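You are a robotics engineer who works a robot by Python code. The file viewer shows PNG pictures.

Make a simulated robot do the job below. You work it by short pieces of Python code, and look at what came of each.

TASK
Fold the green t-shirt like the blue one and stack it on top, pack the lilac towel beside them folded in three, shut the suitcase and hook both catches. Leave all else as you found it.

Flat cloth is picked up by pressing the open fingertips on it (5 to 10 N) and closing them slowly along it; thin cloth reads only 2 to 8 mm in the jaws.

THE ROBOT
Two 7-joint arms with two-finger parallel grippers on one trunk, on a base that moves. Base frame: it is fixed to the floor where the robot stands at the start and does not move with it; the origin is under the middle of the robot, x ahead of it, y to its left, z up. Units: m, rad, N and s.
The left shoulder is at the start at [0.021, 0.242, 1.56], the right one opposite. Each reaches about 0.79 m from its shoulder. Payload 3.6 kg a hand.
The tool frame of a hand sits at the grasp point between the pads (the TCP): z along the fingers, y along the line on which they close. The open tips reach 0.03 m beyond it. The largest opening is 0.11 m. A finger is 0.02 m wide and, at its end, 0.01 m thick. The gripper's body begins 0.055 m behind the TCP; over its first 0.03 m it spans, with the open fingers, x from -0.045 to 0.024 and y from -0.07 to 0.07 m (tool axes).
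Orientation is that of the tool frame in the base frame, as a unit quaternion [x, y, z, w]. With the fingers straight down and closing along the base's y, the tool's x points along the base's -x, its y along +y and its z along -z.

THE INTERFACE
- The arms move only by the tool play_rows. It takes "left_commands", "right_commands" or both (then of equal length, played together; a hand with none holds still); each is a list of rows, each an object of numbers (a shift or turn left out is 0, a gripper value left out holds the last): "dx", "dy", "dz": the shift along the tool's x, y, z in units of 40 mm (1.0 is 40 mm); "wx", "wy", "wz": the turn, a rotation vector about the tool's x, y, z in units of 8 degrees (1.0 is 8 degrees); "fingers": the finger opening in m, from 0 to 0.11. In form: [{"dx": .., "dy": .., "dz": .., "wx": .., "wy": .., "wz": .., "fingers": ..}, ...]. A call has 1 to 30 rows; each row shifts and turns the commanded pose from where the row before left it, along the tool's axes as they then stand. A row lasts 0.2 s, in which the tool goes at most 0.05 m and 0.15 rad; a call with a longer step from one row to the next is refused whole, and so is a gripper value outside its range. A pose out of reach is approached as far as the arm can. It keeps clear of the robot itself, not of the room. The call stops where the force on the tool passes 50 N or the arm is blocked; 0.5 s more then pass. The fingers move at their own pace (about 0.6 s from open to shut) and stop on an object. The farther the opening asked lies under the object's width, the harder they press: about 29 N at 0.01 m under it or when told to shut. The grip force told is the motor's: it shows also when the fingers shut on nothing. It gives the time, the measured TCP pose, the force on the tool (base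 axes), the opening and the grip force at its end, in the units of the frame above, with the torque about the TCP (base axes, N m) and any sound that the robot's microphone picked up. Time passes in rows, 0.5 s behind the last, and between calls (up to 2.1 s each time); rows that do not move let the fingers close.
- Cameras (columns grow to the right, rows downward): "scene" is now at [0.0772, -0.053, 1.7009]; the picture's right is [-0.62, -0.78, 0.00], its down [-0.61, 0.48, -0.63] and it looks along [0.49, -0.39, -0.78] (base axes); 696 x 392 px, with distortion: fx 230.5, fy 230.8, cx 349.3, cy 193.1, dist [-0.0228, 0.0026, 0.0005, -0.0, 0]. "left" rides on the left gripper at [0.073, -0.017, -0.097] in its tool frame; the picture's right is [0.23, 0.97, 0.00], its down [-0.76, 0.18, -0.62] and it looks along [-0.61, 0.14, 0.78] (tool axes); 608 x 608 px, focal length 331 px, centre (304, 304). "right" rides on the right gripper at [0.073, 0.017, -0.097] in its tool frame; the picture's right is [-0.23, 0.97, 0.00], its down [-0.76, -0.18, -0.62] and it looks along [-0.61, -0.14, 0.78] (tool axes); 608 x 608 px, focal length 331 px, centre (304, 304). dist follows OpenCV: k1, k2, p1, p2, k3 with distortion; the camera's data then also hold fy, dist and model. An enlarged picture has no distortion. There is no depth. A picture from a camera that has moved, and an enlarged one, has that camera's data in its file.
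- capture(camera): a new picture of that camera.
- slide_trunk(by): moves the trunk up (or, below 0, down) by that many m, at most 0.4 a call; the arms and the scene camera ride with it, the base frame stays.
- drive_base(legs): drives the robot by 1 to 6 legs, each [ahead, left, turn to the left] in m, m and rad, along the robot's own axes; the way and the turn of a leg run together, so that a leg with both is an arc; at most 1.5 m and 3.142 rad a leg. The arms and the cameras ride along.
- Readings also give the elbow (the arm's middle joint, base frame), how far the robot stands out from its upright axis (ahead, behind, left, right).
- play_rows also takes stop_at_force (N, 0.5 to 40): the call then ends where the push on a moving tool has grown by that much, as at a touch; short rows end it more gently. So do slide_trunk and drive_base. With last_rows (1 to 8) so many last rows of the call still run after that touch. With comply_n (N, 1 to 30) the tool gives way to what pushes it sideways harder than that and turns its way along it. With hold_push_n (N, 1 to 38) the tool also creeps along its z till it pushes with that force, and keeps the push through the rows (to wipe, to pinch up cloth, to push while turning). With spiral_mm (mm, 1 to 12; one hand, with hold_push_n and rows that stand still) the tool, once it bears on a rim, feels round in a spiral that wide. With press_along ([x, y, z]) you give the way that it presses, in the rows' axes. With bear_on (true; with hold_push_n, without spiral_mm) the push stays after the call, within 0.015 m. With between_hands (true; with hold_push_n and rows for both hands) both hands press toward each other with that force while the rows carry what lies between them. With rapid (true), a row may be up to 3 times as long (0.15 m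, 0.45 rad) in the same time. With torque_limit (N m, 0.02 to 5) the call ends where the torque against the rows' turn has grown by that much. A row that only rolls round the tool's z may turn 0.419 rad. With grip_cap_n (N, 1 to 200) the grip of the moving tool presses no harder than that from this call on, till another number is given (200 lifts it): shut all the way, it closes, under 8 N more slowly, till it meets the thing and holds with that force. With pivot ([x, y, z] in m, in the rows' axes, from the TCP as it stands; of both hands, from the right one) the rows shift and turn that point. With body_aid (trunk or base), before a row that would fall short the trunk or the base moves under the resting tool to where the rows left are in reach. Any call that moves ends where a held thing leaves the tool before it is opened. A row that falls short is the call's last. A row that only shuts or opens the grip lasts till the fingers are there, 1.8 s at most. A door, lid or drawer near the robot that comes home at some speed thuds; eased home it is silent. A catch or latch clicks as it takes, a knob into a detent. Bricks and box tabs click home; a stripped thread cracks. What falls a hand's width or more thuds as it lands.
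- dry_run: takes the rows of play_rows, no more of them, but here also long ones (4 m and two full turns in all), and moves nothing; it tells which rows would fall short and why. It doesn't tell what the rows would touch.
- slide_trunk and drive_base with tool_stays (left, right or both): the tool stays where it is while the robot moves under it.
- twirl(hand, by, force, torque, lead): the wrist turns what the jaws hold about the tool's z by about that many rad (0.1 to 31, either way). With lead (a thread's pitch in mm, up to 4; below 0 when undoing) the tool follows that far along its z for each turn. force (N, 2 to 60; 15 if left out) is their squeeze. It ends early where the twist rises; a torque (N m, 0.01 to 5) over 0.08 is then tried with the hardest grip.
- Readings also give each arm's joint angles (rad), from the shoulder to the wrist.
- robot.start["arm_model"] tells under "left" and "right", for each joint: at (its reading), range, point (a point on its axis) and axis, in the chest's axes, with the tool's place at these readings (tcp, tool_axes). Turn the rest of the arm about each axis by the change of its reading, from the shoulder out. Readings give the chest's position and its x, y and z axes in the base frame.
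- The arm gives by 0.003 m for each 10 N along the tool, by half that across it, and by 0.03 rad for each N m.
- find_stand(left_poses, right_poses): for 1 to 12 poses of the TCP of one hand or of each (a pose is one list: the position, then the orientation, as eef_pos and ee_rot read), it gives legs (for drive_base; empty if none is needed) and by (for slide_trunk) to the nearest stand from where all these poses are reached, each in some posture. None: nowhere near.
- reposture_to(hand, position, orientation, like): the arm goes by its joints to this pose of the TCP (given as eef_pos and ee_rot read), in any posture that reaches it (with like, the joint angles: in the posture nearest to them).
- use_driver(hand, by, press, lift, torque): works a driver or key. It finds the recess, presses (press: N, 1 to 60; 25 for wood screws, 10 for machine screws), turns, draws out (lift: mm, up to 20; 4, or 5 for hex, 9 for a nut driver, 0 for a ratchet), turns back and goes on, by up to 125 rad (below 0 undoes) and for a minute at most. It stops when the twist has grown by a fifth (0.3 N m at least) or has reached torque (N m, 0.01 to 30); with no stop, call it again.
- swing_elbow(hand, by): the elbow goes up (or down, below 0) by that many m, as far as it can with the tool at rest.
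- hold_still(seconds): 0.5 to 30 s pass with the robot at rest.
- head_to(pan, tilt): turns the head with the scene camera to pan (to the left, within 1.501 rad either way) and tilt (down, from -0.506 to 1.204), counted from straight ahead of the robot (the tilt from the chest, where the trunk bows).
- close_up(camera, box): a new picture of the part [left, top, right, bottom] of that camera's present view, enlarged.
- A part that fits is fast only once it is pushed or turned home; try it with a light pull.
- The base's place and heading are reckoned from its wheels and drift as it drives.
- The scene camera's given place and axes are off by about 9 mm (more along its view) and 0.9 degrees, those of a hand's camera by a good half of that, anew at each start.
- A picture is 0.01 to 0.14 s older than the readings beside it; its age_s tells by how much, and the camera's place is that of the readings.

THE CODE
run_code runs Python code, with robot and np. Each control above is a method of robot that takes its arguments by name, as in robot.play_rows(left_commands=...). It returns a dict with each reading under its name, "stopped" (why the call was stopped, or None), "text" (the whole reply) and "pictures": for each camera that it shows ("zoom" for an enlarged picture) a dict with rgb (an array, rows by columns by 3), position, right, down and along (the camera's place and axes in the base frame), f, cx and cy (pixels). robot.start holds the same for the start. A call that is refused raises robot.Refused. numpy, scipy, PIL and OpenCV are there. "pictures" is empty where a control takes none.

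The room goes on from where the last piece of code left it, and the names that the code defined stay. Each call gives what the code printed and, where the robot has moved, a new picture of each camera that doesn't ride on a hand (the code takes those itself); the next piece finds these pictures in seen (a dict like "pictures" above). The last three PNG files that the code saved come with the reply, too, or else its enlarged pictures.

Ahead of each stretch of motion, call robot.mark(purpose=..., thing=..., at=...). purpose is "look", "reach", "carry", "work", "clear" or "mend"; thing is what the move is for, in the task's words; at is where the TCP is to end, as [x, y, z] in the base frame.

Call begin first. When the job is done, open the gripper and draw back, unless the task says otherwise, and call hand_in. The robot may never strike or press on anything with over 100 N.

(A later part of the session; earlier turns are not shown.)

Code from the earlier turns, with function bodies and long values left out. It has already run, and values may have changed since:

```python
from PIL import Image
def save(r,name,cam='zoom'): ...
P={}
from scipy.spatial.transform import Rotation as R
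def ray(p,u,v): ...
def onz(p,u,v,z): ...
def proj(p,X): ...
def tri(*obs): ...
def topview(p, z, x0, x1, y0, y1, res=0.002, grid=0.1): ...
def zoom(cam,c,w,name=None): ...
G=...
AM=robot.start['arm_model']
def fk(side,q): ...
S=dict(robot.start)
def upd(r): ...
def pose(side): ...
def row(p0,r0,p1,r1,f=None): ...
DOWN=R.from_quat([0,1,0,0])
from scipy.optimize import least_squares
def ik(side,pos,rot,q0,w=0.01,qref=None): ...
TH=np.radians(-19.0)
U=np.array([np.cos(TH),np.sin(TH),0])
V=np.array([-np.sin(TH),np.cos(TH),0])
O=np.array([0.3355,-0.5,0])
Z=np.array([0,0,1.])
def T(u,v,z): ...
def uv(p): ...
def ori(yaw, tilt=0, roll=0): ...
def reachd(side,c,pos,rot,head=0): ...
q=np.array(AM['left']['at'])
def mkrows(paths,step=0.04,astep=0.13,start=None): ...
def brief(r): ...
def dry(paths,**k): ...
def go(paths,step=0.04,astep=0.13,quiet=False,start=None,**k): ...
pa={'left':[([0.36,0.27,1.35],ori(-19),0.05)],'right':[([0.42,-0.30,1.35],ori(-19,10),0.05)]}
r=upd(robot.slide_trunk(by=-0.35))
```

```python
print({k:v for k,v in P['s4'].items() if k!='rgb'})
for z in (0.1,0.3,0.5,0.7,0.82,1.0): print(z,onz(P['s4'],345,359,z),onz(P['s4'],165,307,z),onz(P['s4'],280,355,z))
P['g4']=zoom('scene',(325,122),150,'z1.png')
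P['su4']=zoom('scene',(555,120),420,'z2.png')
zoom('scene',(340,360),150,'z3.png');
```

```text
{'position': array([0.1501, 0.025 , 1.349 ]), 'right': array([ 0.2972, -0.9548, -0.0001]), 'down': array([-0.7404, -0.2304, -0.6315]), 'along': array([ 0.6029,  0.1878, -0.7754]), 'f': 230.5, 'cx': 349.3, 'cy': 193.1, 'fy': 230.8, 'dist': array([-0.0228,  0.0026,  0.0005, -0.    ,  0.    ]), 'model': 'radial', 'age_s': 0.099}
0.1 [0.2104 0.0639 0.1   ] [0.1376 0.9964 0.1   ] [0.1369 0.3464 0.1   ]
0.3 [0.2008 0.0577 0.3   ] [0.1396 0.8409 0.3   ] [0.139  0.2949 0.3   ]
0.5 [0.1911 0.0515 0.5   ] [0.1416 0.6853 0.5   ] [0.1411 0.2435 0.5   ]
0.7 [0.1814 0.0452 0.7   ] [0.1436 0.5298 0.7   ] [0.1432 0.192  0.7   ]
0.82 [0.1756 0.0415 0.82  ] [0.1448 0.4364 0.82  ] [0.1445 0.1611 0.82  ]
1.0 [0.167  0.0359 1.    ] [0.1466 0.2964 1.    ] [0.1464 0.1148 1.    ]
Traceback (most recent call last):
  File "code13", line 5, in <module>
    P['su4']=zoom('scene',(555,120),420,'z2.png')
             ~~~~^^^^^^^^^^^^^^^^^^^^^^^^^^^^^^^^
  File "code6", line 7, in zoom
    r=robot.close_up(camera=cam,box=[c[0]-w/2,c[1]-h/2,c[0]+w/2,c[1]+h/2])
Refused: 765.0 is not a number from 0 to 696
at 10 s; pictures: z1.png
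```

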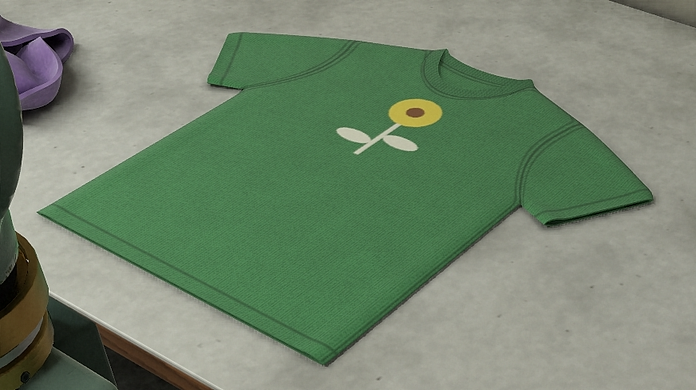

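```python
def zoom(cam,c,w,name=None):
    W,H=(696,392) if cam=='scene' else (608,608)
    h=w*H/W
    x=min(max(c[0]-w/2,0),W-w); y=min(max(c[1]-h/2,0),H-h)
    r=robot.close_up(camera=cam,box=[x,y,min(x+w,W),min(y+h,H)])
    p=r['pictures']['zoom']
    if name: Image.fromarray(p['rgb']).save(name)
    return p
a=dict(hemL=(237,236),hemR=(408,340),slRt=(593,226),nkL=(469,113),nkR=(523,138),slLt=(341,101),flower=(453,163))
b=dict(hemL=(37,212),hemR=(327,365),slRt=(654,199),nkL=(444,49),nkR=(533,80),slLt=(229,33),flower=(416,113))
c=dict(hemL=(470,295),hemR=(336,270),slRt=(273,365),flower=(361,375))
for k in a:
    print(k,tri((P['t1'],*a[k]),(P['g4'],*b[k])), tri((P['t1'],*a[k]),(P['g4'],*b[k]),(P['l3'],*c[k])) if k in c else '')
P['su4']=zoom('scene',(555,120),420,'z2.png')
zoom('scene',(340,360),150,'z3.png');
Image.fromarray(P['l4']['rgb']).save('l.png')
```

```text
hemL (array([0.7876, 0.6076, 0.8124]), [0.0005634503440230897, 0.0005634503440231113]) (array([0.8076, 0.6257, 0.7946]), [0.0062208372549494295, 0.0010580456361395547, 0.005292355334687477])
hemR (array([0.6846, 0.297 , 0.8092]), [0.0005242626461086203, 0.0005242626461085687]) (array([0.7052, 0.3059, 0.7884]), [0.006056801428861718, 0.0009484233317736476, 0.005846325045339313])
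slRt (array([0.9674, 0.1012, 0.8114]), [0.00027931740419793354, 0.00027931740419787776]) (array([1.0092, 0.1056, 0.7865]), [0.012432376282221663, 0.002364871681205652, 0.014652407230646865])
nkL (array([1.176 , 0.363 , 0.8069]), [0.0009651204925485109, 0.0009651204925484295]) 
nkR (array([1.1339, 0.2553, 0.8115]), [0.000546489246795333, 0.000546489246795178]) 
slLt (array([1.1363, 0.5887, 0.81  ]), [0.000894183166792809, 0.0008941831667928383]) 
flower (array([1.0405, 0.348 , 0.811 ]), [0.0011390636818218427, 0.0011390636818217365]) (array([1.079 , 0.3619, 0.7895]), [0.011228508538735468, 0.001899251092097781, 0.012696504075585634])
at 10 s; pictures: z2.png, z3.png, l.png
```

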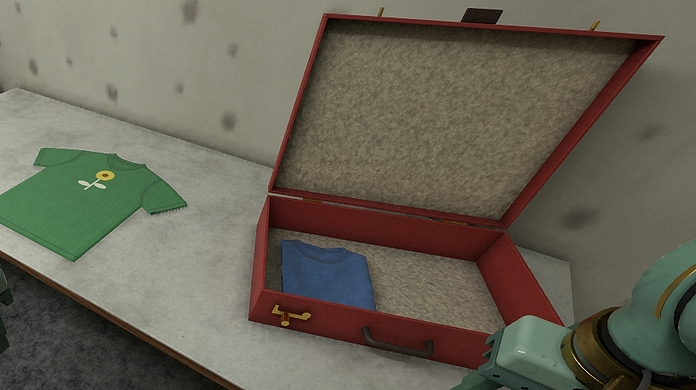

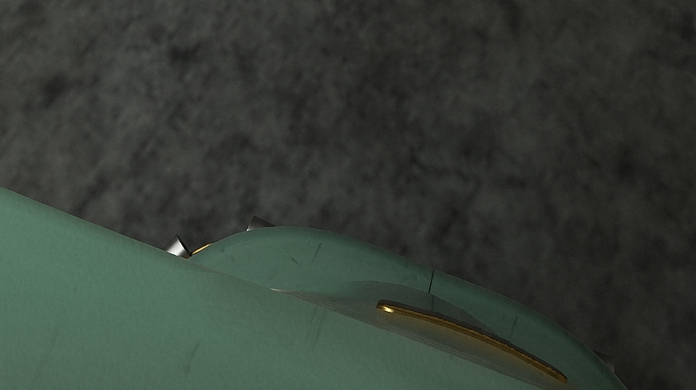

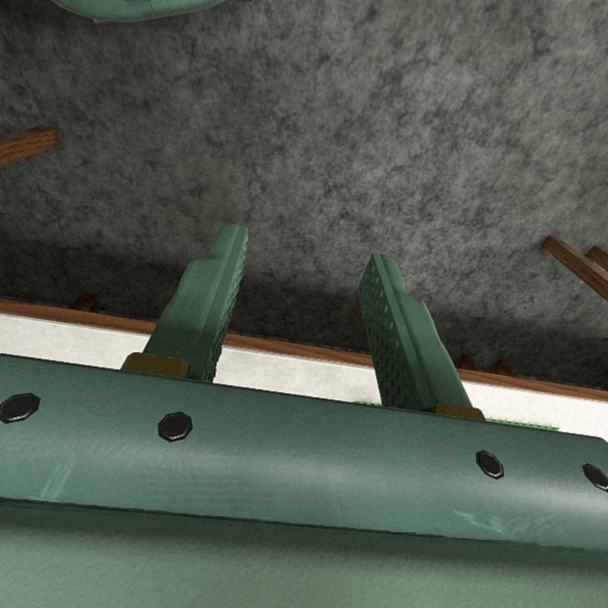

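```python
robot.mark(purpose='reach',thing='green t-shirt',at=[0.885,0.345,1.0])
r=upd(robot.drive_base(legs=[[0.465,0.645,0.0]])); brief(r)
r=upd(robot.head_to(pan=-0.4,tilt=0.9))
def shots(n):
    for c in('scene','left','right'):
        P[c[0]+str(n)]=save(robot.capture(camera=c),c[0]+'.png',c)
shots(5)
```

```text
t: 15.7
left_eef_pos: [0.8244, 0.9061, 0.999]
left_ee_rot: [0.164, 0.986, 0.0, 0.001]
left_ft_force: [0.0, 0.1, -0.2]
left_width: 0.0498
left_grip_force: 0.1
left_joint angles: [1.389, 1.168, -1.292, 2.313, 2.149, -2.019, 1.468]
left_elbow: [0.674, 1.1529, 1.1699]
right_eef_pos: [0.8842, 0.3357, 0.9994]
right_ee_rot: [0.163, 0.983, -0.016, 0.086]
right_ft_force: [-0.1, 0.3, -0.3]
right_width: 0.0498
right_grip_force: 0.1
right_joint angles: [1.309, 1.15, -1.194, 2.192, 1.948, -2.005, 1.983]
right_elbow: [0.674, 0.1202, 1.1599]
robot x, y, heading: [0.4629, 0.6364, -0.001]
stands out: [0.46, 0.31, 0.58, 0.59]
chest position: [0.5105, 0.6359, 1.21]
at 17 s; pictures: scene, s.png, l.png, r.png
```

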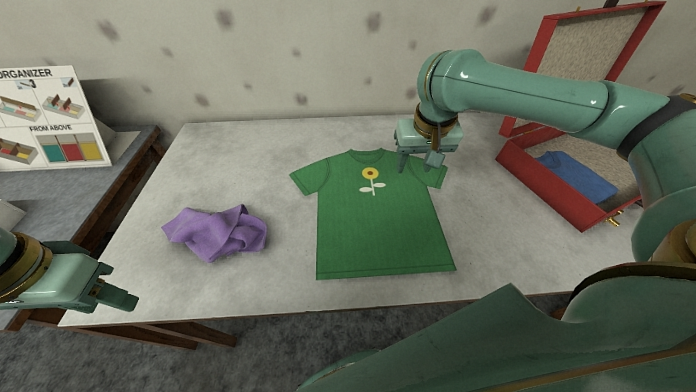

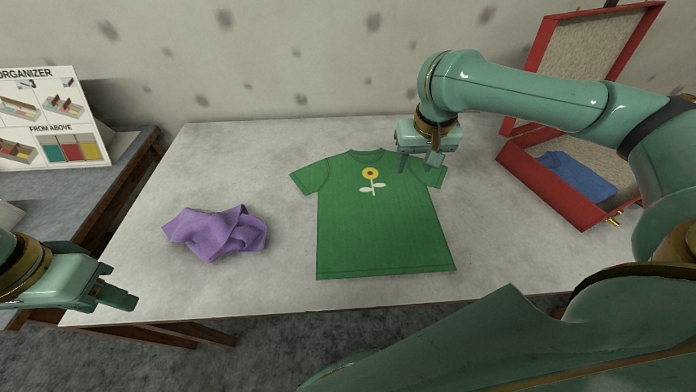

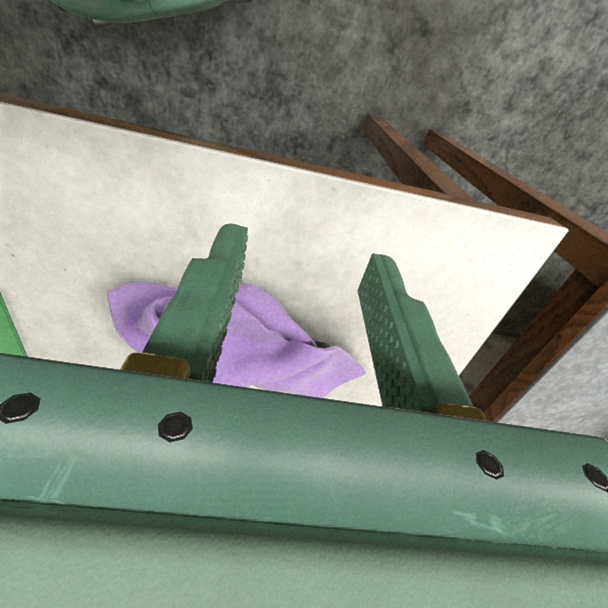

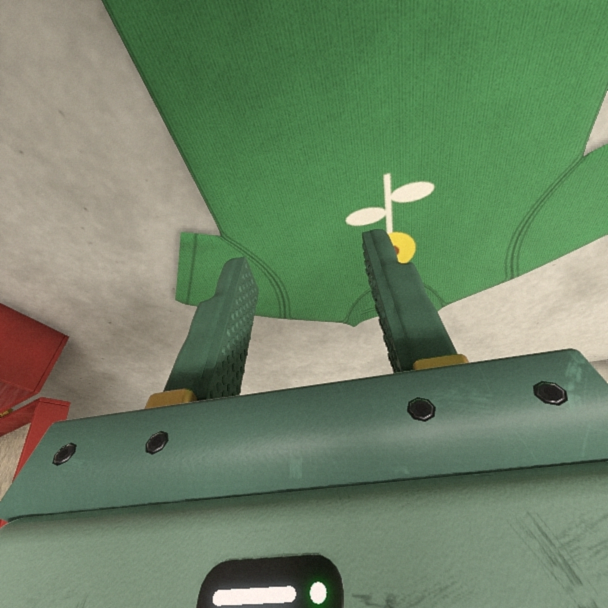

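```python
P['g5']=zoom('scene',(372,212),260,'z1.png')
P['t5']=zoom('scene',(150,270),240,'z2.png')
P['su5']=zoom('scene',(560,170),240,'z3.png')
```

```text
at 17 s; pictures: z1.png, z2.png, z3.png
```

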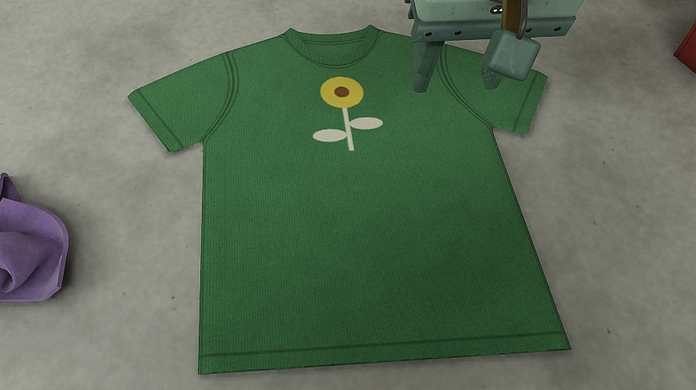

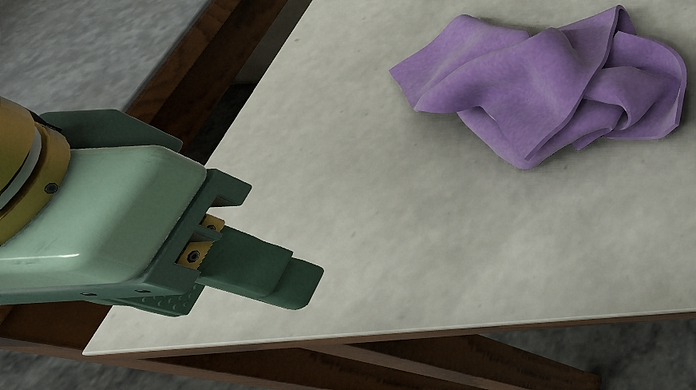

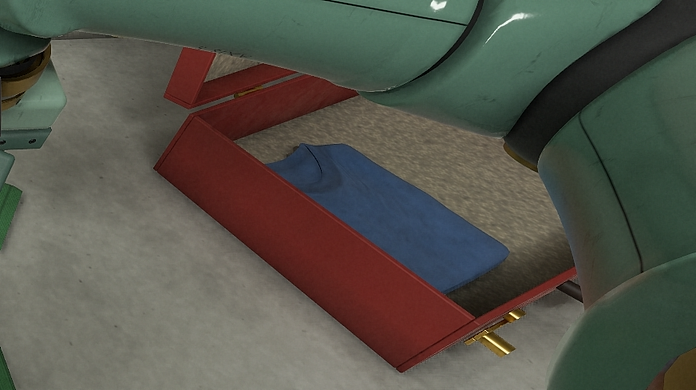

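```python
OBS=[]
def add(pn,**k):
    for n,xy in k.items(): OBS.append((pn,n,xy))
add('t1',hemL=(237,236),hemR=(408,340),slRt=(593,226),nkL=(469,113),nkR=(523,138),slLt=(341,101),flower=(453,163),pitL=(352,144),pitR=(516,230),slLb=(329,141),slRb=(531,245),stem=(420,193))
add('g4',hemL=(37,212),hemR=(327,365),slRt=(654,199),nkL=(444,49),nkR=(533,80),slLt=(229,33),flower=(416,113),pitL=(244,89),pitR=(521,205),slLb=(208,85),slRb=(545,225),stem=(356,152))
add('l3',hemL=(470,295),hemR=(336,270),slRt=(273,365),flower=(361,375),slRb=(297,346),FLT=(164,268))
add('g5',hemL=(198,374),hemR=(572,349),slRt=(548,76),nkL=(291,28),nkR=(371,25),slLt=(128,96),flower=(342,92),pitL=(203,142),pitR=(493,127),slLb=(168,152),slRb=(527,135),stem=(351,150))
add('r5',pitR=(220,235),slRb=(181,232),slRt=(175,300),nkR=(354,326),pitL=(584,155),stem=(387,174),BLB=(34,392),BLT=(68,337))
add('t5',tNL=(82,353)); add('l5',tNL=(568,229)); add('s1',tNL=(215,146),tFR=(555,205))
add('r0',tNR=(198,245)); add('r3',tNR=(152,66),tFR=(279,332),FLT=(498,96),FLB=(478,79),BLT=(524,239),FRT=(252,240),FRB=(256,217),BRT=(329,317)); add('s4',tNR=(640,360))
add('su1',FLT=(164,287),FLB=(157,311),BLT=(183,171),FRT=(452,356),FRB=(421,377),BRT=(417,215))
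add('su4',FLT=(262,288),FLB=(248,319),BLT=(267,195),BRT=(507,232),tFR=(569,261))
add('su5',FLT=(477,318),FLB=(401,372),BLT=(192,113),BLB=(154,168))
CAM={'t1':'scene','g4':'scene','l3':'left','g5':'scene','r5':'right','t5':'scene','l5':'left','s1':'scene','r0':'right','r3':'right','s4':'scene','su1':'scene','su4':'scene','su5':'scene'}
STAND={k:(1 if k.endswith('5') else 0) for k in CAM}
ONT={**{k:0.003 for k in 'hemL hemR slRt nkL nkR slLt flower pitL pitR slLb slRb stem'.split()},**{k:0 for k in 'tNL tNR tFR FLB FRB BLB'.split()}}
def corr(p,c,st=None):
    q=dict(p); M=np.stack([p['right'],p['down'],p['along']],1); M=R.from_matrix(M).as_matrix()
    pos=np.array(p['position'])+M@c[3:6]; M=M@R.from_rotvec(c[:3]).as_matrix()
    if st is not None:
        Rz=R.from_euler('z',st[2]).as_matrix(); piv=np.array([0.46,0.64,0]); pos=Rz@(pos-piv)+piv+np.array([st[0],st[1],0]); M=Rz@M
    q.update(position=pos,right=M[:,0],down=M[:,1],along=M[:,2]); return q
def bundle(zt=None,ref=1,extra=None):
    names=sorted({o[1] for o in OBS}); ci={'scene':0,'left':1,'right':2}; ns=max(STAND.values())+1
    X0=[]
    for n in names:
        pn,_,xy=[o for o in OBS if o[1]==n][0]; X0.append(onz(P[pn],*xy,0.81 if n in ONT else 0.89))
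    x0=np.concatenate([np.zeros(18+3*ns),[0.81],np.ravel(X0)])
    def f(x,show=False):
        C=x[:18].reshape(3,6); st=x[18:18+3*ns].reshape(ns,3); z=x[18+3*ns]; X=dict(zip(names,x[19+3*ns:].reshape(-1,3))); res=[]
        cams={pn:corr(P[pn],C[ci[CAM[pn]]],st[STAND[pn]]) for pn in CAM}
        for pn,n,xy in OBS:
            e=proj(cams[pn],X[n])[0]-xy; sg=np.hypot(1.0,P[pn]['f']*0.002)
            res+=list(e/sg)
            if show and np.linalg.norm(e/sg)>1.5: print(pn,n,e)
        for n in names:
            if n in ONT: res.append((X[n][2]-z-ONT[n])/0.001)
        res+=list(C[0,:3]/0.009)+list(C[0,3:]/0.005)+list(C[1:,:3].ravel()/0.005)+list(C[1:,3:].ravel()/0.003)
        for i in range(ns): res+=list(st[i]/(1e-5 if i==ref else 0.015))
        if zt: res.append((z-zt)/0.0015)
        if extra: res+=extra(cams)
        return np.array(res)
    s=least_squares(f,x0,loss='soft_l1'); f(s.x,True); x=s.x
    return dict(zip(ci,x[:18].reshape(3,6))),x[18:18+3*ns].reshape(ns,3),x[18+3*ns],dict(zip(names,x[19+3*ns:].reshape(-1,3)))
CAL,ST,ZT,X=bundle()
print(CAL,ST,ZT)
for k,v in X.items(): print(k,v,uv(v))
```

```text
l3 slRt [-0.8339 -2.4269]
l3 slRb [ 0.9155 -2.3524]
l3 FLT [-9.6813 18.9963]
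r5 BLB [  1.5176 -50.1121]
r5 BLT [-1.2259 49.1868]
r3 tFR [1.8201 0.0404]
r3 BLT [-3.3857 -0.1235]
su1 FLT [ 3.0943 -0.2851]
su1 BRT [-0.1026  4.4063]
su5 FLT [-0.4256  4.1458]
su5 BLT [-27.3968   0.9933]
su5 BLB [41.2836 -1.1918]
{'scene': array([ 0.0069, -0.0033, -0.0041,  0.0002,  0.0065,  0.0002]), 'left': array([ 0.0158, -0.0044,  0.0006, -0.0032,  0.0005,  0.0002]), 'right': array([ 0.0064, -0.0036, -0.0003, -0.001 ,  0.0002, -0.0027])} [[ 0.0046 -0.0072 -0.0027]
 [-0.      0.      0.    ]] 0.803587442844421
BLB [ 0.9322 -0.13    0.8038] [0.4437 0.5441 0.8038]
BLT [ 0.9765 -0.0819  0.8674] [0.47   0.604  0.8674]
BRT [ 0.9484 -0.5451  0.8919] [0.5942 0.1569 0.8919]
FLB [ 0.6405 -0.0855  0.8038] [0.1534 0.4912 0.8038]
FLT [ 0.6427 -0.0863  0.887 ] [0.1557 0.4912 0.887 ]
FRB [ 0.648  -0.5538  0.8036] [0.313  0.0508 0.8036]
FRT [ 0.6455 -0.5527  0.8913] [0.3102 0.0511 0.8913]
flower [1.0528 0.3466 0.8067] [0.4026 1.034  0.8067]
hemL [0.7961 0.609  0.8065] [0.0744 1.1985 0.8065]
hemR [0.6895 0.2933 0.8063] [0.0764 0.8653 0.8063]
nkL [1.184  0.3595 0.8068] [0.5224 1.0889 0.8068]
nkR [1.1499 0.2556 0.8063] [0.5241 0.9795 0.8063]
pitL [1.0443 0.5261 0.8066] [0.3361 1.201  0.8066]
pitR [0.9357 0.2082 0.8064] [0.3369 0.865  0.8064]
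slLb [1.0438 0.5664 0.8063] [0.3225 1.2389 0.8063]
slLt [1.1464 0.5891 0.8068] [0.4121 1.2938 0.8068]
slRb [0.9116 0.1787 0.8067] [0.3237 0.8293 0.8067]
slRt [0.9783 0.0973 0.8068] [0.4133 0.7741 0.8068]
stem [0.9676 0.3757 0.8067] [0.3126 1.0338 0.8067]
tFR [ 1.0221 -0.7495  0.8036] [ 0.7305 -0.0123  0.8036]
tNL [0.9111 1.1442 0.8035] [0.0089 1.742  0.8035]
tNR [ 0.3426 -0.5176  0.8033] [ 0.0124 -0.0143  0.8033]
at 17 s; pictures: none, as the robot has not moved
```

```python
OBS=[o for o in OBS if not ((o[0]=='r5' and o[1] in('BLB','BLT')) or (o[0]=='l3' and o[1]=='FLT'))]
add('r5',BLB=(68,337),BLT=(34,392)); add('l3',FLB=(164,268))
CAL,ST,ZT,X=bundle()
print(CAL,ST,ZT)
for k,v in X.items(): print(k,v,uv(v))
def cp(p,cam='scene',st=None): return corr(p,CAL[cam],st)
print('blue',[onz(cp(P['b1'],'scene',ST[0]),u,v,ZT+0.022) for u,v in ((202,68),(256,58),(405,90),(465,126),(189,288),(471,356))])
print('blue5',[onz(cp(P['su5']),u,v,ZT+0.022) for u,v in ((303,144),(345,145),(508,252),(445,293))])
print('blue r3',[onz(cp(P['r3'],'right',ST[0]),u,v,ZT+0.022) for u,v in ((369,178),(400,243),(421,241),(464,221),(481,205),(454,129))])
# fingertip check in the hand cameras
for s,pn in (('left','l5'),('right','r5')):
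    p0,r0=pose(s)
    print(s,proj(cp(P[pn],s),[p0+r0.apply([x,y*0.025,0.03]) for y in(-1,1) for x in(-0.01,0.01)]).round(0).tolist())
p0,r0=pose('left'); print(proj(cp(P['t5']),[p0+r0.apply([x,-0.035,0.03]) for x in(-0.01,0.01)]))
p0,r0=pose('right'); print(proj(cp(P['g5']),[p0+r0.apply([0.01,y,0.03]) for y in(0.035,0.025,-0.025,-0.035)]))
```

```text
r3 tNR [-0.0097 -1.8499]
r3 BLT [-0.065  -2.8543]
su1 FLT [ 3.3714 -0.4273]
su1 BRT [-0.3443  4.4018]
su5 FLT [0.0118 3.003 ]
{'scene': array([ 0.0069, -0.0031, -0.0039,  0.0002,  0.0046, -0.002 ]), 'left': array([ 0.0149, -0.0027,  0.0119, -0.0017, -0.0013,  0.0024]), 'right': array([ 0.0066, -0.0016, -0.0022, -0.0015,  0.0024, -0.0038])} [[ 0.0042 -0.0078 -0.0018]
 [-0.      0.      0.    ]] 0.8062169356346477
BLB [ 0.9514 -0.0827  0.8062] [0.4464 0.5951 0.8062]
BLT [ 0.9483 -0.0815  0.8913] [0.4432 0.5953 0.8913]
BRT [ 0.9476 -0.5442  0.896 ] [0.5931 0.1575 0.896 ]
FLB [ 0.6405 -0.0864  0.8065] [0.1537 0.4904 0.8065]
FLT [ 0.6432 -0.0873  0.8904] [0.1565 0.4904 0.8904]
FRB [ 0.6491 -0.5545  0.8062] [0.3143 0.0506 0.8062]
FRT [ 0.6457 -0.5525  0.8954] [0.3104 0.0514 0.8954]
flower [1.0528 0.3464 0.8093] [0.4027 1.0338 0.8093]
hemL [0.7963 0.6089 0.8091] [0.0747 1.1985 0.8091]
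hemR [0.6894 0.2934 0.8089] [0.0763 0.8654 0.8089]
nkL [1.1843 0.3592 0.8094] [0.5228 1.0888 0.8094]
nkR [1.1502 0.2555 0.809 ] [0.5243 0.9796 0.809 ]
pitL [1.044  0.5259 0.8093] [0.336  1.2007 0.8093]
pitR [0.9361 0.2079 0.809 ] [0.3374 0.8648 0.809 ]
slLb [1.044  0.5663 0.809 ] [0.3228 1.2388 0.809 ]
slLt [1.1467 0.589  0.8095] [0.4124 1.2937 0.8095]
slRb [0.912  0.1786 0.8093] [0.3242 0.8293 0.8093]
slRt [0.9788 0.0972 0.8094] [0.4138 0.7741 0.8094]
stem [0.9677 0.3754 0.8094] [0.3127 1.0335 0.8094]
tFR [ 1.0233 -0.75    0.8062] [ 0.7318 -0.0125  0.8062]
tNL [0.9115 1.1442 0.8062] [0.0093 1.7422 0.8062]
tNR [ 0.3438 -0.5185  0.806 ] [ 0.0138 -0.0148  0.806 ]
blue [array([ 0.874 , -0.1304,  0.8282]), array([ 0.8949, -0.1663,  0.8282]), array([ 0.8965, -0.268 ,  0.8282]), array([ 0.8761, -0.308 ,  0.8282]), array([ 0.6885, -0.14  ,  0.8282]), array([ 0.6915, -0.3107,  0.8282])]
blue5 [array([ 0.8991, -0.256 ,  0.8282]), array([ 0.8779, -0.3021,  0.8282]), array([ 0.6922, -0.3036,  0.8282]), array([ 0.6825, -0.1871,  0.8282])]
blue r3 [array([ 0.6904, -0.3061,  0.8282]), array([ 0.8771, -0.3095,  0.8282]), array([ 0.8986, -0.2664,  0.8282]), array([ 0.8975, -0.1696,  0.8282]), array([ 0.876 , -0.1301,  0.8282]), array([ 0.6882, -0.1426,  0.8282])]
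left [[247.0, 273.0], [253.0, 233.0], [355.0, 293.0], [369.0, 256.0]]
right [[263.0, 280.0], [250.0, 244.0], [367.0, 260.0], [361.0, 220.0]]
[[331.2695 259.1168]
 [312.5044 298.1863]]
[[412.8614  98.4641]
 [424.4872  97.8776]
 [482.3596  94.9583]
 [493.8829  94.377 ]]
at 17 s; pictures: none, as the robot has not moved
```

```python
P['lf']=zoom('left',(304,280),200,'z1.png'); P['rf']=zoom('right',(304,280),200,'z2.png'); P['sf']=zoom('scene',(420,155),100,'z3.png')
print(P['lf']['rgb'].shape)
```

```text
(608, 608, 3)
at 17 s; pictures: z1.png, z2.png, z3.png
```

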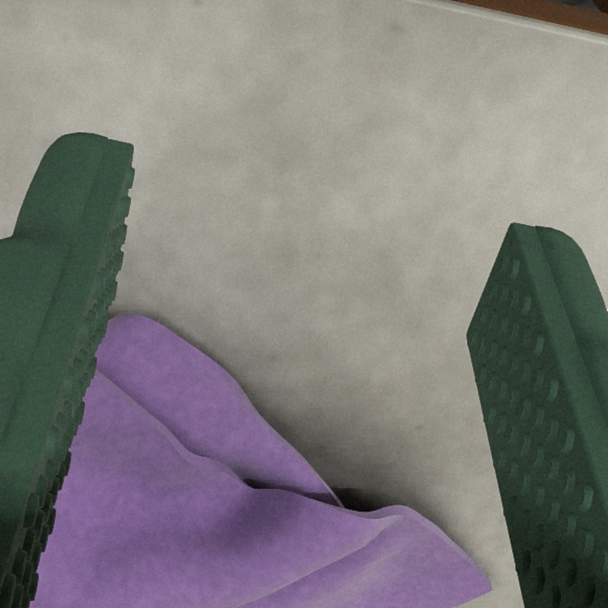

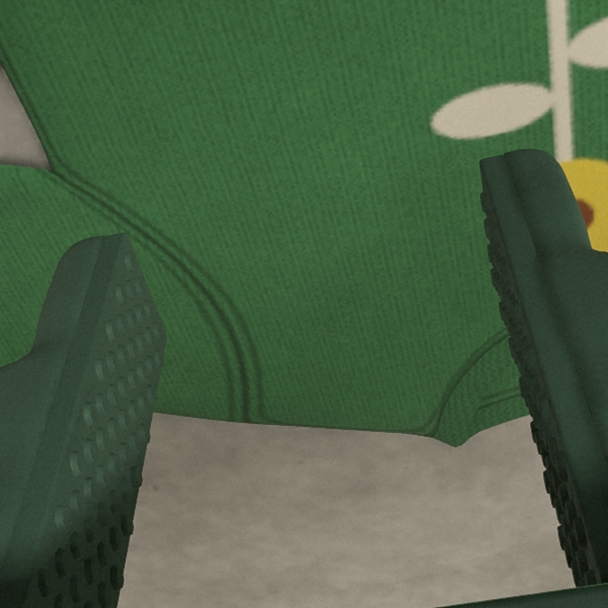

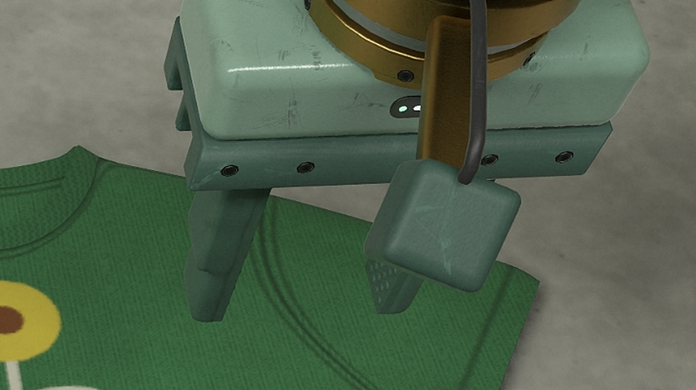

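```python
FT=[]
def addft(pn,side,pts,stand=1):
    p0,r0=pose(side); w=S[side+'_width']/2
    for (sx,sy),xy in pts: FT.append((pn,p0+r0.apply([sx*0.009,sy*(w+0.0005),0.0295]),xy))
CAM.update(lf='left',rf='right',sf='scene'); STAND.update(lf=1,rf=1,sf=1)
addft('lf','left',[((1,-1),(133,144)),((1,1),(513,223)),((-1,1),(467,335))])
addft('rf','right',[((1,-1),(123,233)),((-1,-1),(166,335)),((1,1),(480,160))])
addft('sf','right',[((1,1),(222,320)),((1,-1),(378,312))])
def ex(cams):
    res=[]
    for pn,x,xy in FT:
        d=np.linalg.norm(x-cams[pn]['position']); sg=P[pn]['f']*(0.0025 if CAM[pn]=='scene' else 0.0007)/d
        res+=list((proj(cams[pn],x)[0]-xy)/sg)
    return res
CAL,ST,ZT,X=bundle(extra=ex)
print(CAL,ST,ZT)
print(np.round(ex({k:cp(P[k],CAM[k]) for k in('lf','rf','sf')}),1))
for k,v in X.items(): print(k,v,uv(v))
```

```text
l3 slRt [-1.8165 -0.6074]
r3 tNR [-0.1948 -1.94  ]
r3 BLT [-0.0394 -2.7754]
su1 FLT [ 3.3872 -0.5096]
su1 BRT [-0.4318  4.2686]
su5 FLT [-0.0196  3.0729]
{'scene': array([ 0.0063, -0.0015, -0.0015, -0.0016,  0.0077,  0.0034]), 'left': array([ 0.0214, -0.003 ,  0.0106, -0.0012,  0.0005,  0.0089]), 'right': array([ 0.0079, -0.0043, -0.0014, -0.0001, -0.0024, -0.0001])} [[ 0.0042 -0.0062 -0.0021]
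 [ 0.      0.     -0.    ]] 0.8002459361308455
[ 0.2  0.9 -0.6  0.3  0.3 -0.7  0.6  0.  -0.2 -0.5 -0.1 -0.1  0.2 -0.  -0.  -0. ]
BLB [ 0.9502 -0.0814  0.8003] [0.4449 0.596  0.8003]
BLT [ 0.9474 -0.0803  0.8852] [0.4419 0.5961 0.8852]
BRT [ 0.9456 -0.5428  0.8895] [0.5908 0.1582 0.8895]
FLB [ 0.6399 -0.0842  0.8005] [0.1524 0.4923 0.8005]
FLT [ 0.6424 -0.0851  0.8844] [0.1551 0.4922 0.8844]
FRB [ 0.647  -0.5521  0.8002] [0.3115 0.0522 0.8002]
FRT [ 0.6444 -0.5508  0.8881] [0.3086 0.0525 0.8881]
flower [1.0526 0.347  0.8033] [0.4022 1.0344 0.8033]
hemL [0.7975 0.61   0.8032] [0.0754 1.1999 0.8032]
hemR [0.6897 0.2951 0.803 ] [0.0761 0.8671 0.803 ]
nkL [1.1841 0.3594 0.8035] [0.5226 1.0888 0.8035]
nkR [1.1496 0.256  0.803 ] [0.5236 0.9799 0.803 ]
pitL [1.0442 0.5265 0.8033] [0.3359 1.2013 0.8033]
pitR [0.9357 0.209  0.803 ] [0.3367 0.8658 0.803 ]
slLb [1.0448 0.5666 0.803 ] [0.3234 1.2394 0.803 ]
slLt [1.1474 0.589  0.8035] [0.4132 1.294  0.8035]
slRb [0.9116 0.1799 0.8033] [0.3234 0.8304 0.8033]
slRt [0.9781 0.0983 0.8034] [0.4128 0.7749 0.8034]
stem [0.9677 0.3764 0.8034] [0.3124 1.0345 0.8034]
tFR [ 1.0197 -0.748   0.8002] [ 0.7276 -0.0118  0.8002]
tNL [0.9149 1.1449 0.8002] [0.0123 1.7439 0.8002]
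tNR [ 0.342  -0.5156  0.7999] [ 0.0112 -0.0126  0.7999]
at 17 s; pictures: none, as the robot has not moved
```

```python
ZT=0.802
def tip(p,rot): return np.array(p)-0.03*rot.apply([0,0,1])
VC=1.034
for line in (VC-0.085,VC+0.085):
  for tl,tr in ((0,12),(0,20),(-10,25)):
    rl,rr=ori(-19,tl),ori(-19,tr)
    pa={'left':[(tip(T(0.095,line,ZT+0.08),rl),rl),(tip(T(0.095,line,ZT),rl),rl)],'right':[(tip(T(0.478,line,ZT+0.08),rr),rr),(tip(T(0.478,line,ZT),rr),rr)]}
    print(line,tl,tr); dry(pa)
```

```text
0.9490000000000001 0 12
rows 16 | left hand would fall short: row 13, 14 (row 13: joint 2 at its end (1 is at the shoulder); short by 0.035 m and 0.0 rad; no clear posture reaches the last pose from here; it does with the base 0.0 m ahead and -0.1 to the left; it does with the tool turned by [-0.489, 0.175, 0.0] rad about the base axes; with body_aid the robot looks for a place from which the rows are in reach)
0.9490000000000001 0 20
rows 16 | left hand would fall short: row 13, 14 (row 13: joint 2 at its end (1 is at the shoulder); short by 0.035 m and 0.0 rad; no clear posture reaches the last pose from here; it does with the base 0.0 m ahead and -0.1 to the left; it does with the tool turned by [-0.489, 0.175, 0.0] rad about the base axes; with body_aid the robot looks for a place from which the rows are in reach)
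0.9490000000000001 -10 25
rows 16 | left hand would fall short: row 12, 13, 14, 16 (row 12: joint 2 at its end (1 is at the shoulder); short by 0.003 m and 0.0 rad; no clear posture reaches the last pose from here; it does with the base 0.0 m ahead and -0.1 to the left; it does with the tool turned by [-0.489, 0.175, 0.087] rad about the base axes; with body_aid the robot looks for a place from which the rows are in reach)
1.119 0 12
rows 12 | right hand would fall short: row 12 (row 12: the arm is stretched; short by 0.018 m and 0.0 rad; the last pose is in reach with the trunk moved by -0.1 m; with body_aid the robot looks for a place from which the rows are in reach)
1.119 0 20
rows 12 | every row is in reach
1.119 -10 25
rows 12 | every row is in reach
at 17 s; pictures: scene
```

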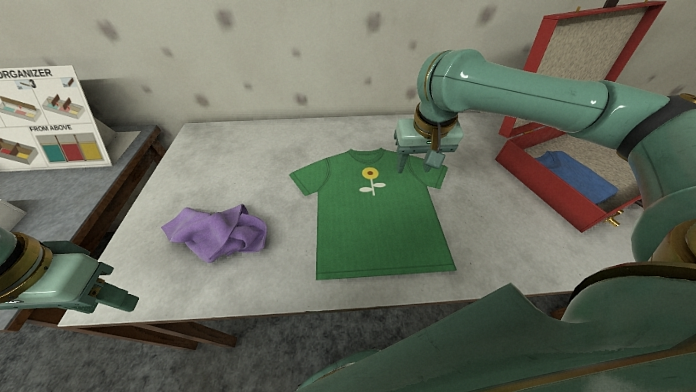

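```python
line=VC+0.085
rl,rr=ori(-19,0),ori(-19,20)
def two(v,h,rl,rr,ul=0.095,ur=0.478,f=None,st=0.04):
    return (tip(T(ul,v,ZT+h),rl),rl,f,st),(tip(T(ur,v,ZT+h),rr),rr,f,st)
def pk(L): return {'left':[a for a,b in L],'right':[b for a,b in L]}
dry(pk([two(line,0.05,rl,rr),two(line,0,rl,rr),two(line-0.13,0.175,rl,rr),two(line+0.04,0.005,rl,ori(-19,28))]))
dry(pk([two(line,0.05,rl,rr),two(line,0,rl,rr),two(line-0.15,0.175,rl,rr),two(line+0.02,0.005,ori(-19,0,-15),ori(-19,30,-15))]))
robot.mark(purpose='reach',thing='green t-shirt',at=tip(T(0.095,line,ZT),rl).tolist())
r=go(pk([two(line,0.03,rl,rr)]))
shots(6)
```

```text
rows 25 | left hand would fall short: row 17, 18 (row 17: joint 2 at its end (1 is at the shoulder); short by 0.024 m and 0.0 rad; another posture of the arm reaches the last pose; with body_aid the robot looks for a place from which the rows are in reach)
rows 25 | left hand would fall short: row 16, 17, 18 (row 16: joint 2 at its end (1 is at the shoulder); short by 0.009 m and 0.0 rad; another posture of the arm reaches the last pose; with body_aid the robot looks for a place from which the rows are in reach)
t: 19.9
left_eef_pos: [0.7897, 0.5267, 0.8621]
left_ee_rot: [0.164, 0.986, 0.001, 0.0]
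left_ft_force: [-0.1, -0.1, -0.3]
left_width: 0.0498
left_grip_force: 0.1
left_joint angles: [1.194, -0.105, -1.6, 1.587, 1.707, -1.958, 2.002]
left_elbow: [0.798, 0.8161, 1.058]
right_eef_pos: [1.1425, 0.4064, 0.8603]
right_ee_rot: [0.164, 0.971, -0.029, 0.173]
right_ft_force: [-0.3, 0.3, 0.0]
right_width: 0.0498
right_grip_force: 0.0
right_joint angles: [1.265, 0.291, -1.187, 0.787, 1.25, -1.422, 1.25]
right_elbow: [0.8122, 0.3299, 1.088]
left joints allow a turn about the tool's z of: [4.887, -1.047]
right joints allow a turn about the tool's z of: [1.745, -4.189]
robot x, y, heading: [0.4628, 0.6365, -0.001]
stands out: [0.71, 0.31, 0.3, 0.38]
chest position: [0.5107, 0.6356, 1.2095]
at 20 s; pictures: scene, s.png, l.png, r.png
```

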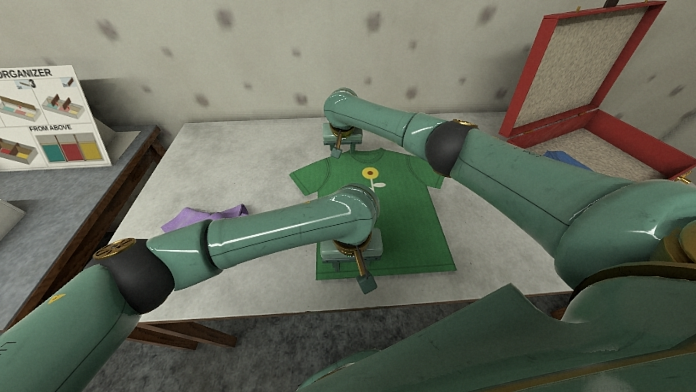

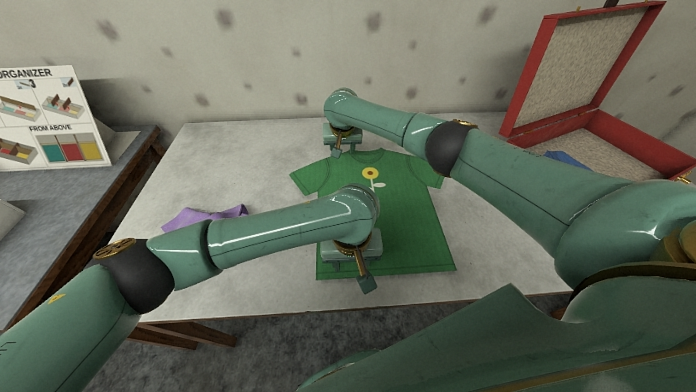

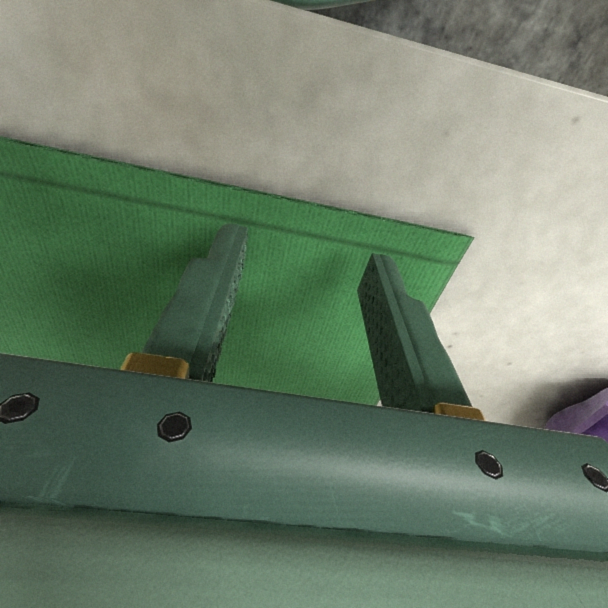

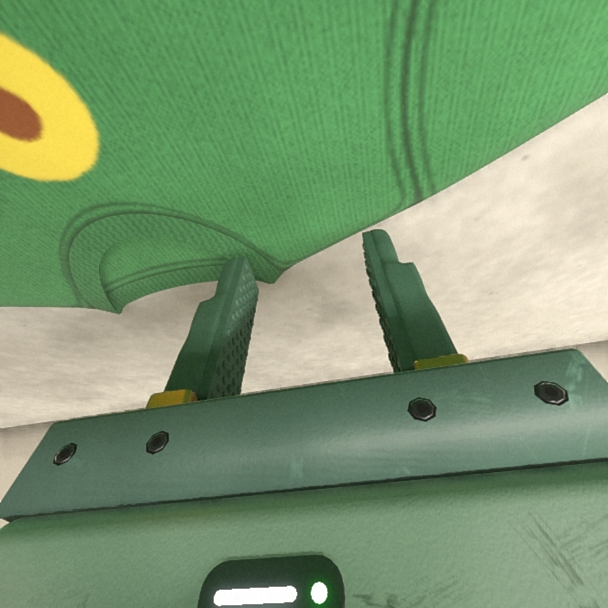

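```python
CAM.update(l6='left',r6='right'); STAND.update(l6=1,r6=1)
add('l6',hemL=(474,237)); add('r6',nkL=(275,283),nkR=(119,314),flower=(8,112))
CAL,ST,ZT,X=bundle(extra=ex); print(CAL,ZT)
for k in('hemL','hemR','nkL','nkR'): print(k,uv(X[k]))
print('left cam',[uv(onz(cp(P['l6'],'left'),u,v,ZT+0.003)) for u,v in((474,237),(10,139),(300,200))])
print('right cam',[uv(onz(cp(P['r6'],'right'),u,v,ZT+0.003)) for u,v in((275,283),(119,314),(290,268),(360,233),(420,203),(600,96))])
dry(pk([two(line,0,rl,rr),two(line-0.15,0.175,ori(-19,0,-25),ori(-19,22,-20)),two(line+0.02,0.005,ori(-19,0,-25),ori(-19,30,-15))]))
```

```text
l3 hemL [0.2446 1.9836]
g5 hemL [ 0.042  -3.0304]
r3 tNR [-0.4673 -2.7146]
r3 BLT [-0.0136 -3.188 ]
su1 FLT [ 3.641  -0.5092]
su1 BRT [-0.1616  3.9923]
su5 FLT [-0.0595  3.4223]
{'scene': array([ 0.0073, -0.002 , -0.0025, -0.0016,  0.0071,  0.0033]), 'left': array([ 0.019 , -0.0018,  0.0088, -0.0013,  0.    ,  0.0084]), 'right': array([ 0.0036, -0.0021, -0.0012, -0.0004, -0.0029,  0.    ])} 0.7999211420197463
hemL [0.0795 1.2004 0.8028]
hemR [0.0777 0.8666 0.8028]
nkL [0.5276 1.091  0.803 ]
nkR [0.5287 0.9806 0.8025]
left cam [array([0.0801, 1.2005, 0.8029]), array([0.0822, 0.9906, 0.8029]), array([0.0809, 1.1124, 0.8029])]
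right cam [array([0.5281, 1.0911, 0.8029]), array([0.5286, 0.981 , 0.8029]), array([0.5164, 1.1039, 0.8029]), array([0.4992, 1.1467, 0.8029]), array([0.4871, 1.1768, 0.8029]), array([0.453 , 1.2397, 0.8029])]
rows 14 | every row is in reach
at 20 s; pictures: scene
```

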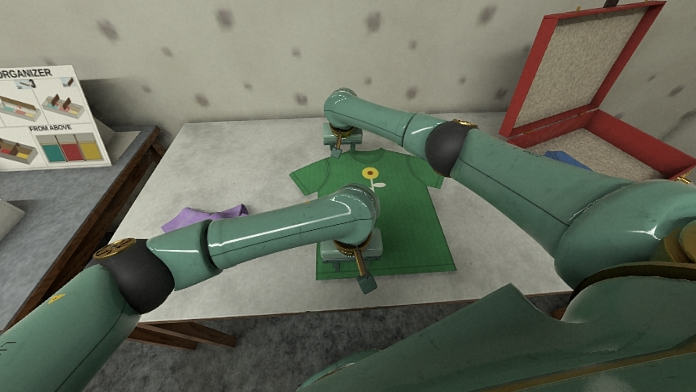

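```python
ZT=0.80
UL,UR=0.098,0.484
r=go(pk([two(line,0.012,rl,rr,UL,UR)]),quiet=True)
def pinch(sides,w0,push=7,wait=7,dw=0.005,**k):
    rows=[{'fingers':w0} for _ in range(wait)]+[{'fingers':float(w)} for w in np.arange(w0-dw,0.004,-dw)]+[{'fingers':0.0}]*3
    r=upd(robot.play_rows(**{s+'_commands':rows for s in sides},hold_push_n=push,**k)); brief(r); return r
r=pinch(['left','right'],0.05)
shots(7)
```

```text
t: 33.8
left_eef_pos: [0.7929, 0.5255, 0.8356]
left_ee_rot: [0.166, 0.986, 0.0, 0.003]
left_ft_force: [0.5, 0.0, 1.6]
left_mean force: [0.53, 0.61, 6.61]
left_width: 0.0063
left_grip_force: 1.4
left_joint angles: [1.141, -0.106, -1.618, 1.525, 1.62, -1.897, 1.925]
left_elbow: [0.79, 0.8149, 1.043]
right_eef_pos: [1.1519, 0.4033, 0.8367]
right_ee_rot: [0.163, 0.971, -0.028, 0.171]
right_ft_force: [-0.2, 0.3, 2.5]
right_mean force: [-1.61, 0.33, 6.47]
right_width: 0.0063
right_grip_force: 4.3
right_joint angles: [1.267, 0.195, -1.175, 0.559, 1.218, -1.292, 1.098]
right_elbow: [0.8171, 0.359, 1.0869]
left joints allow a turn about the tool's z of: [4.887, -1.047]
right joints allow a turn about the tool's z of: [1.92, -4.014]
robot x, y, heading: [0.4629, 0.6364, -0.001]
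stands out: [0.71, 0.31, 0.3, 0.35]
chest position: [0.5104, 0.6357, 1.2094]
stopped in row 16 (left hand): the held thing left the tool; the commanded pose is now the measured one
STOPPED: stopped in row 16 (left hand): the held thing left the tool; the commanded pose is now the measured one
at 34 s; pictures: scene, s.png, l.png, r.png
```

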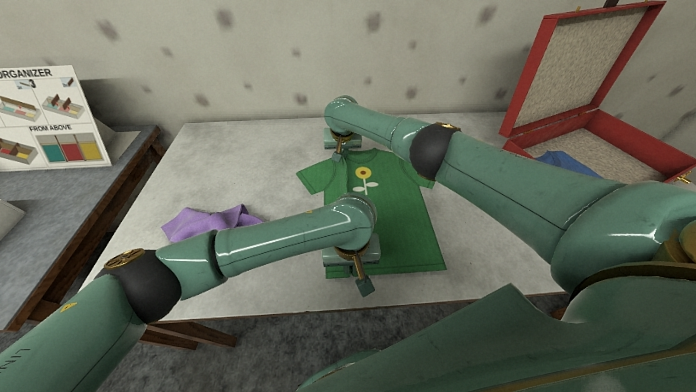

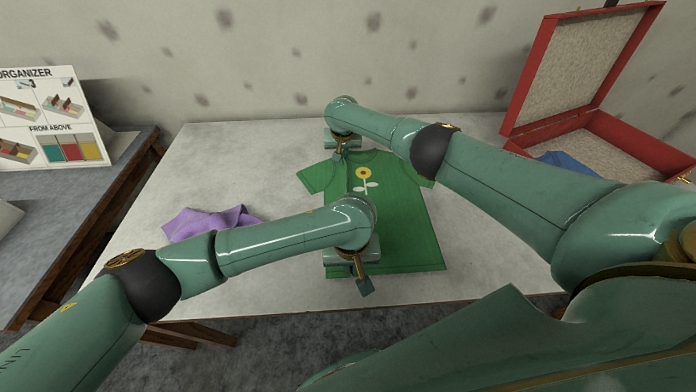

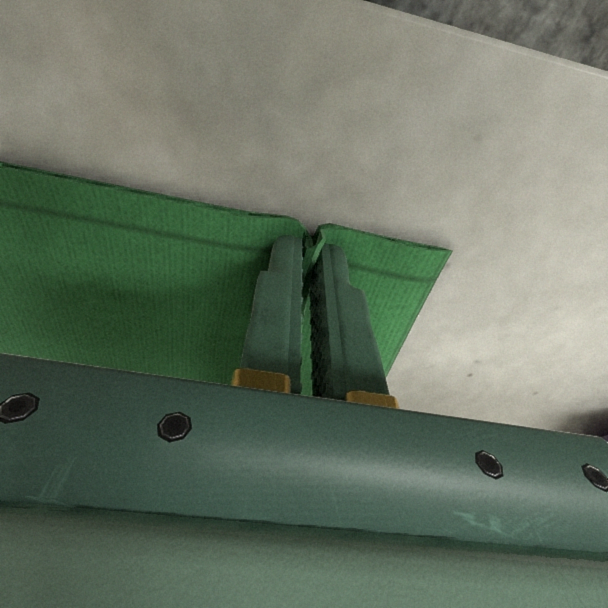

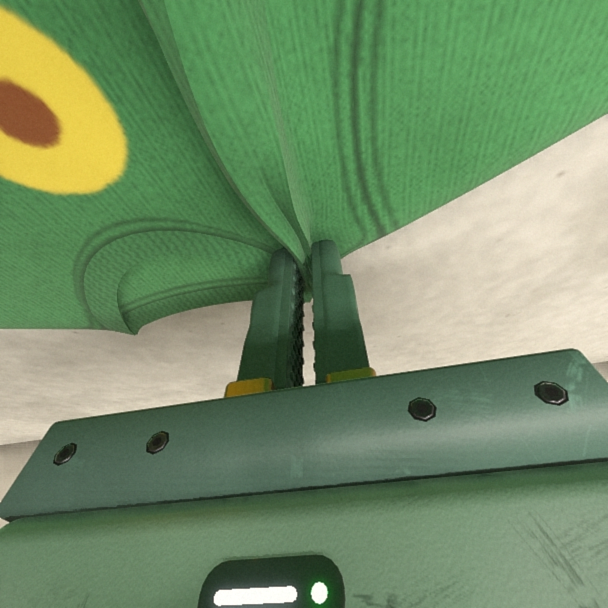

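```python
r=upd(robot.play_rows(left_commands=[{'fingers':0.0}]*3,right_commands=[{'fingers':0.0}]*3))
print(S['left_width'],S['left_grip_force'],S['right_width'],S['right_grip_force'],r['stopped'])
robot.mark(purpose='work',thing='green t-shirt',at=tip(T(UL,line-0.14,ZT+0.175),rl).tolist())
UL2,UR2=UL-0.002,UR+0.006
r=go(pk([two(line-0.02,0.04,ori(-19,0,-6),ori(-19,20,-5),UL,UR2,st=0.02),two(line-0.14,0.175,ori(-19,0,-25),ori(-19,22,-20),UL2,UR2,st=0.025)]))
shots(8)
```

```text
0.0036 21.0 0.0063 4.4 None
t: 41.8
left_eef_pos: [0.7496, 0.4058, 1.0015]
left_ee_rot: [0.163, 0.963, -0.213, -0.038]
left_ft_force: [0.7, -0.5, -0.6]
left_width: 0.0036
left_grip_force: 20.5
left_joint angles: [1.264, -0.3, -1.333, 1.566, 1.756, -1.784, 1.967]
left_elbow: [0.7961, 0.7578, 1.09]
right_eef_pos: [1.1103, 0.2781, 1.0003]
right_ee_rot: [0.19, 0.948, -0.198, 0.159]
right_ft_force: [-1.4, 0.5, -0.1]
right_width: 0.0063
right_grip_force: 4.1
right_joint angles: [1.421, 0.56, -1.162, 1.121, 1.429, -2.072, 1.524]
right_elbow: [0.8, 0.2499, 1.1409]
left joints allow a turn about the tool's z of: [4.887, -1.047]
right joints allow a turn about the tool's z of: [1.396, -4.538]
robot x, y, heading: [0.4628, 0.6364, -0.001]
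stands out: [0.68, 0.31, 0.31, 0.46]
chest position: [0.511, 0.6353, 1.2091]
at 42 s; pictures: scene, s.png, l.png, r.png
```

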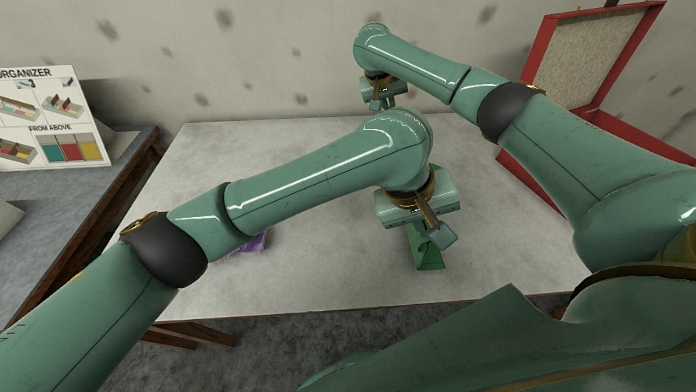

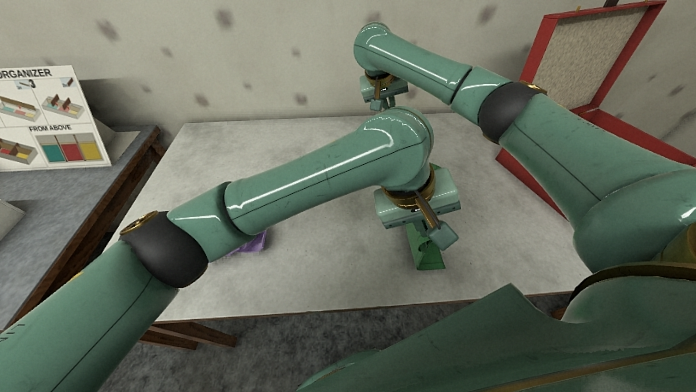

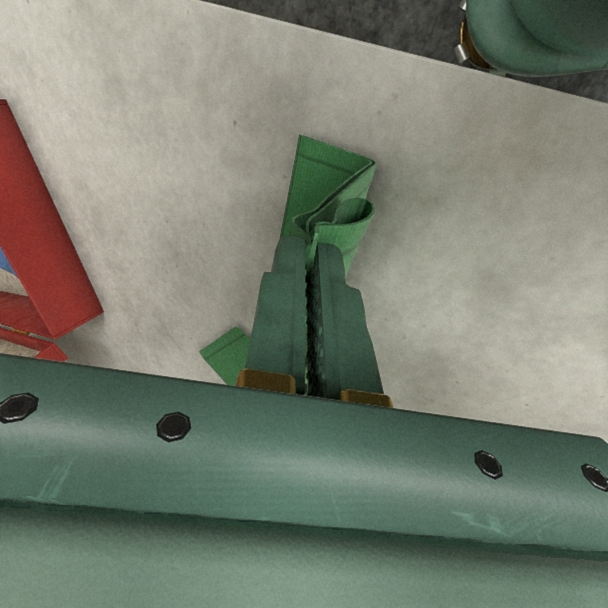

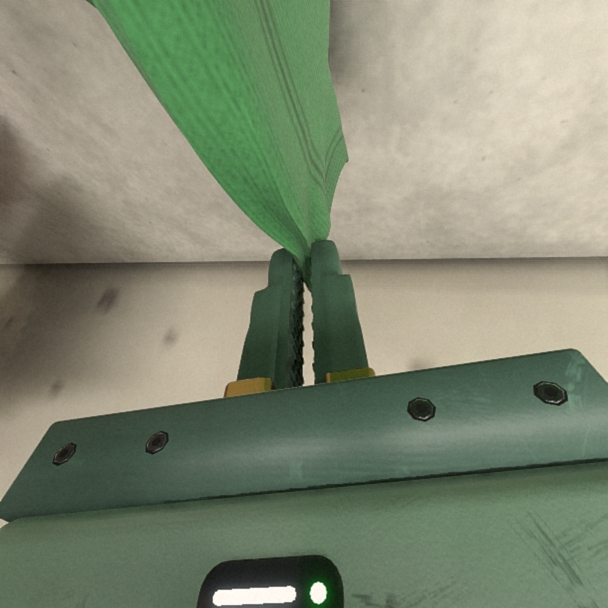

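```python
zoom('left',(320,210),180,'z1.png'); zoom('scene',(425,240),110,'z2.png'); zoom('scene',(385,105),110,'z3.png');
```

```text
at 44 s; pictures: z1.png, z2.png, z3.png
```

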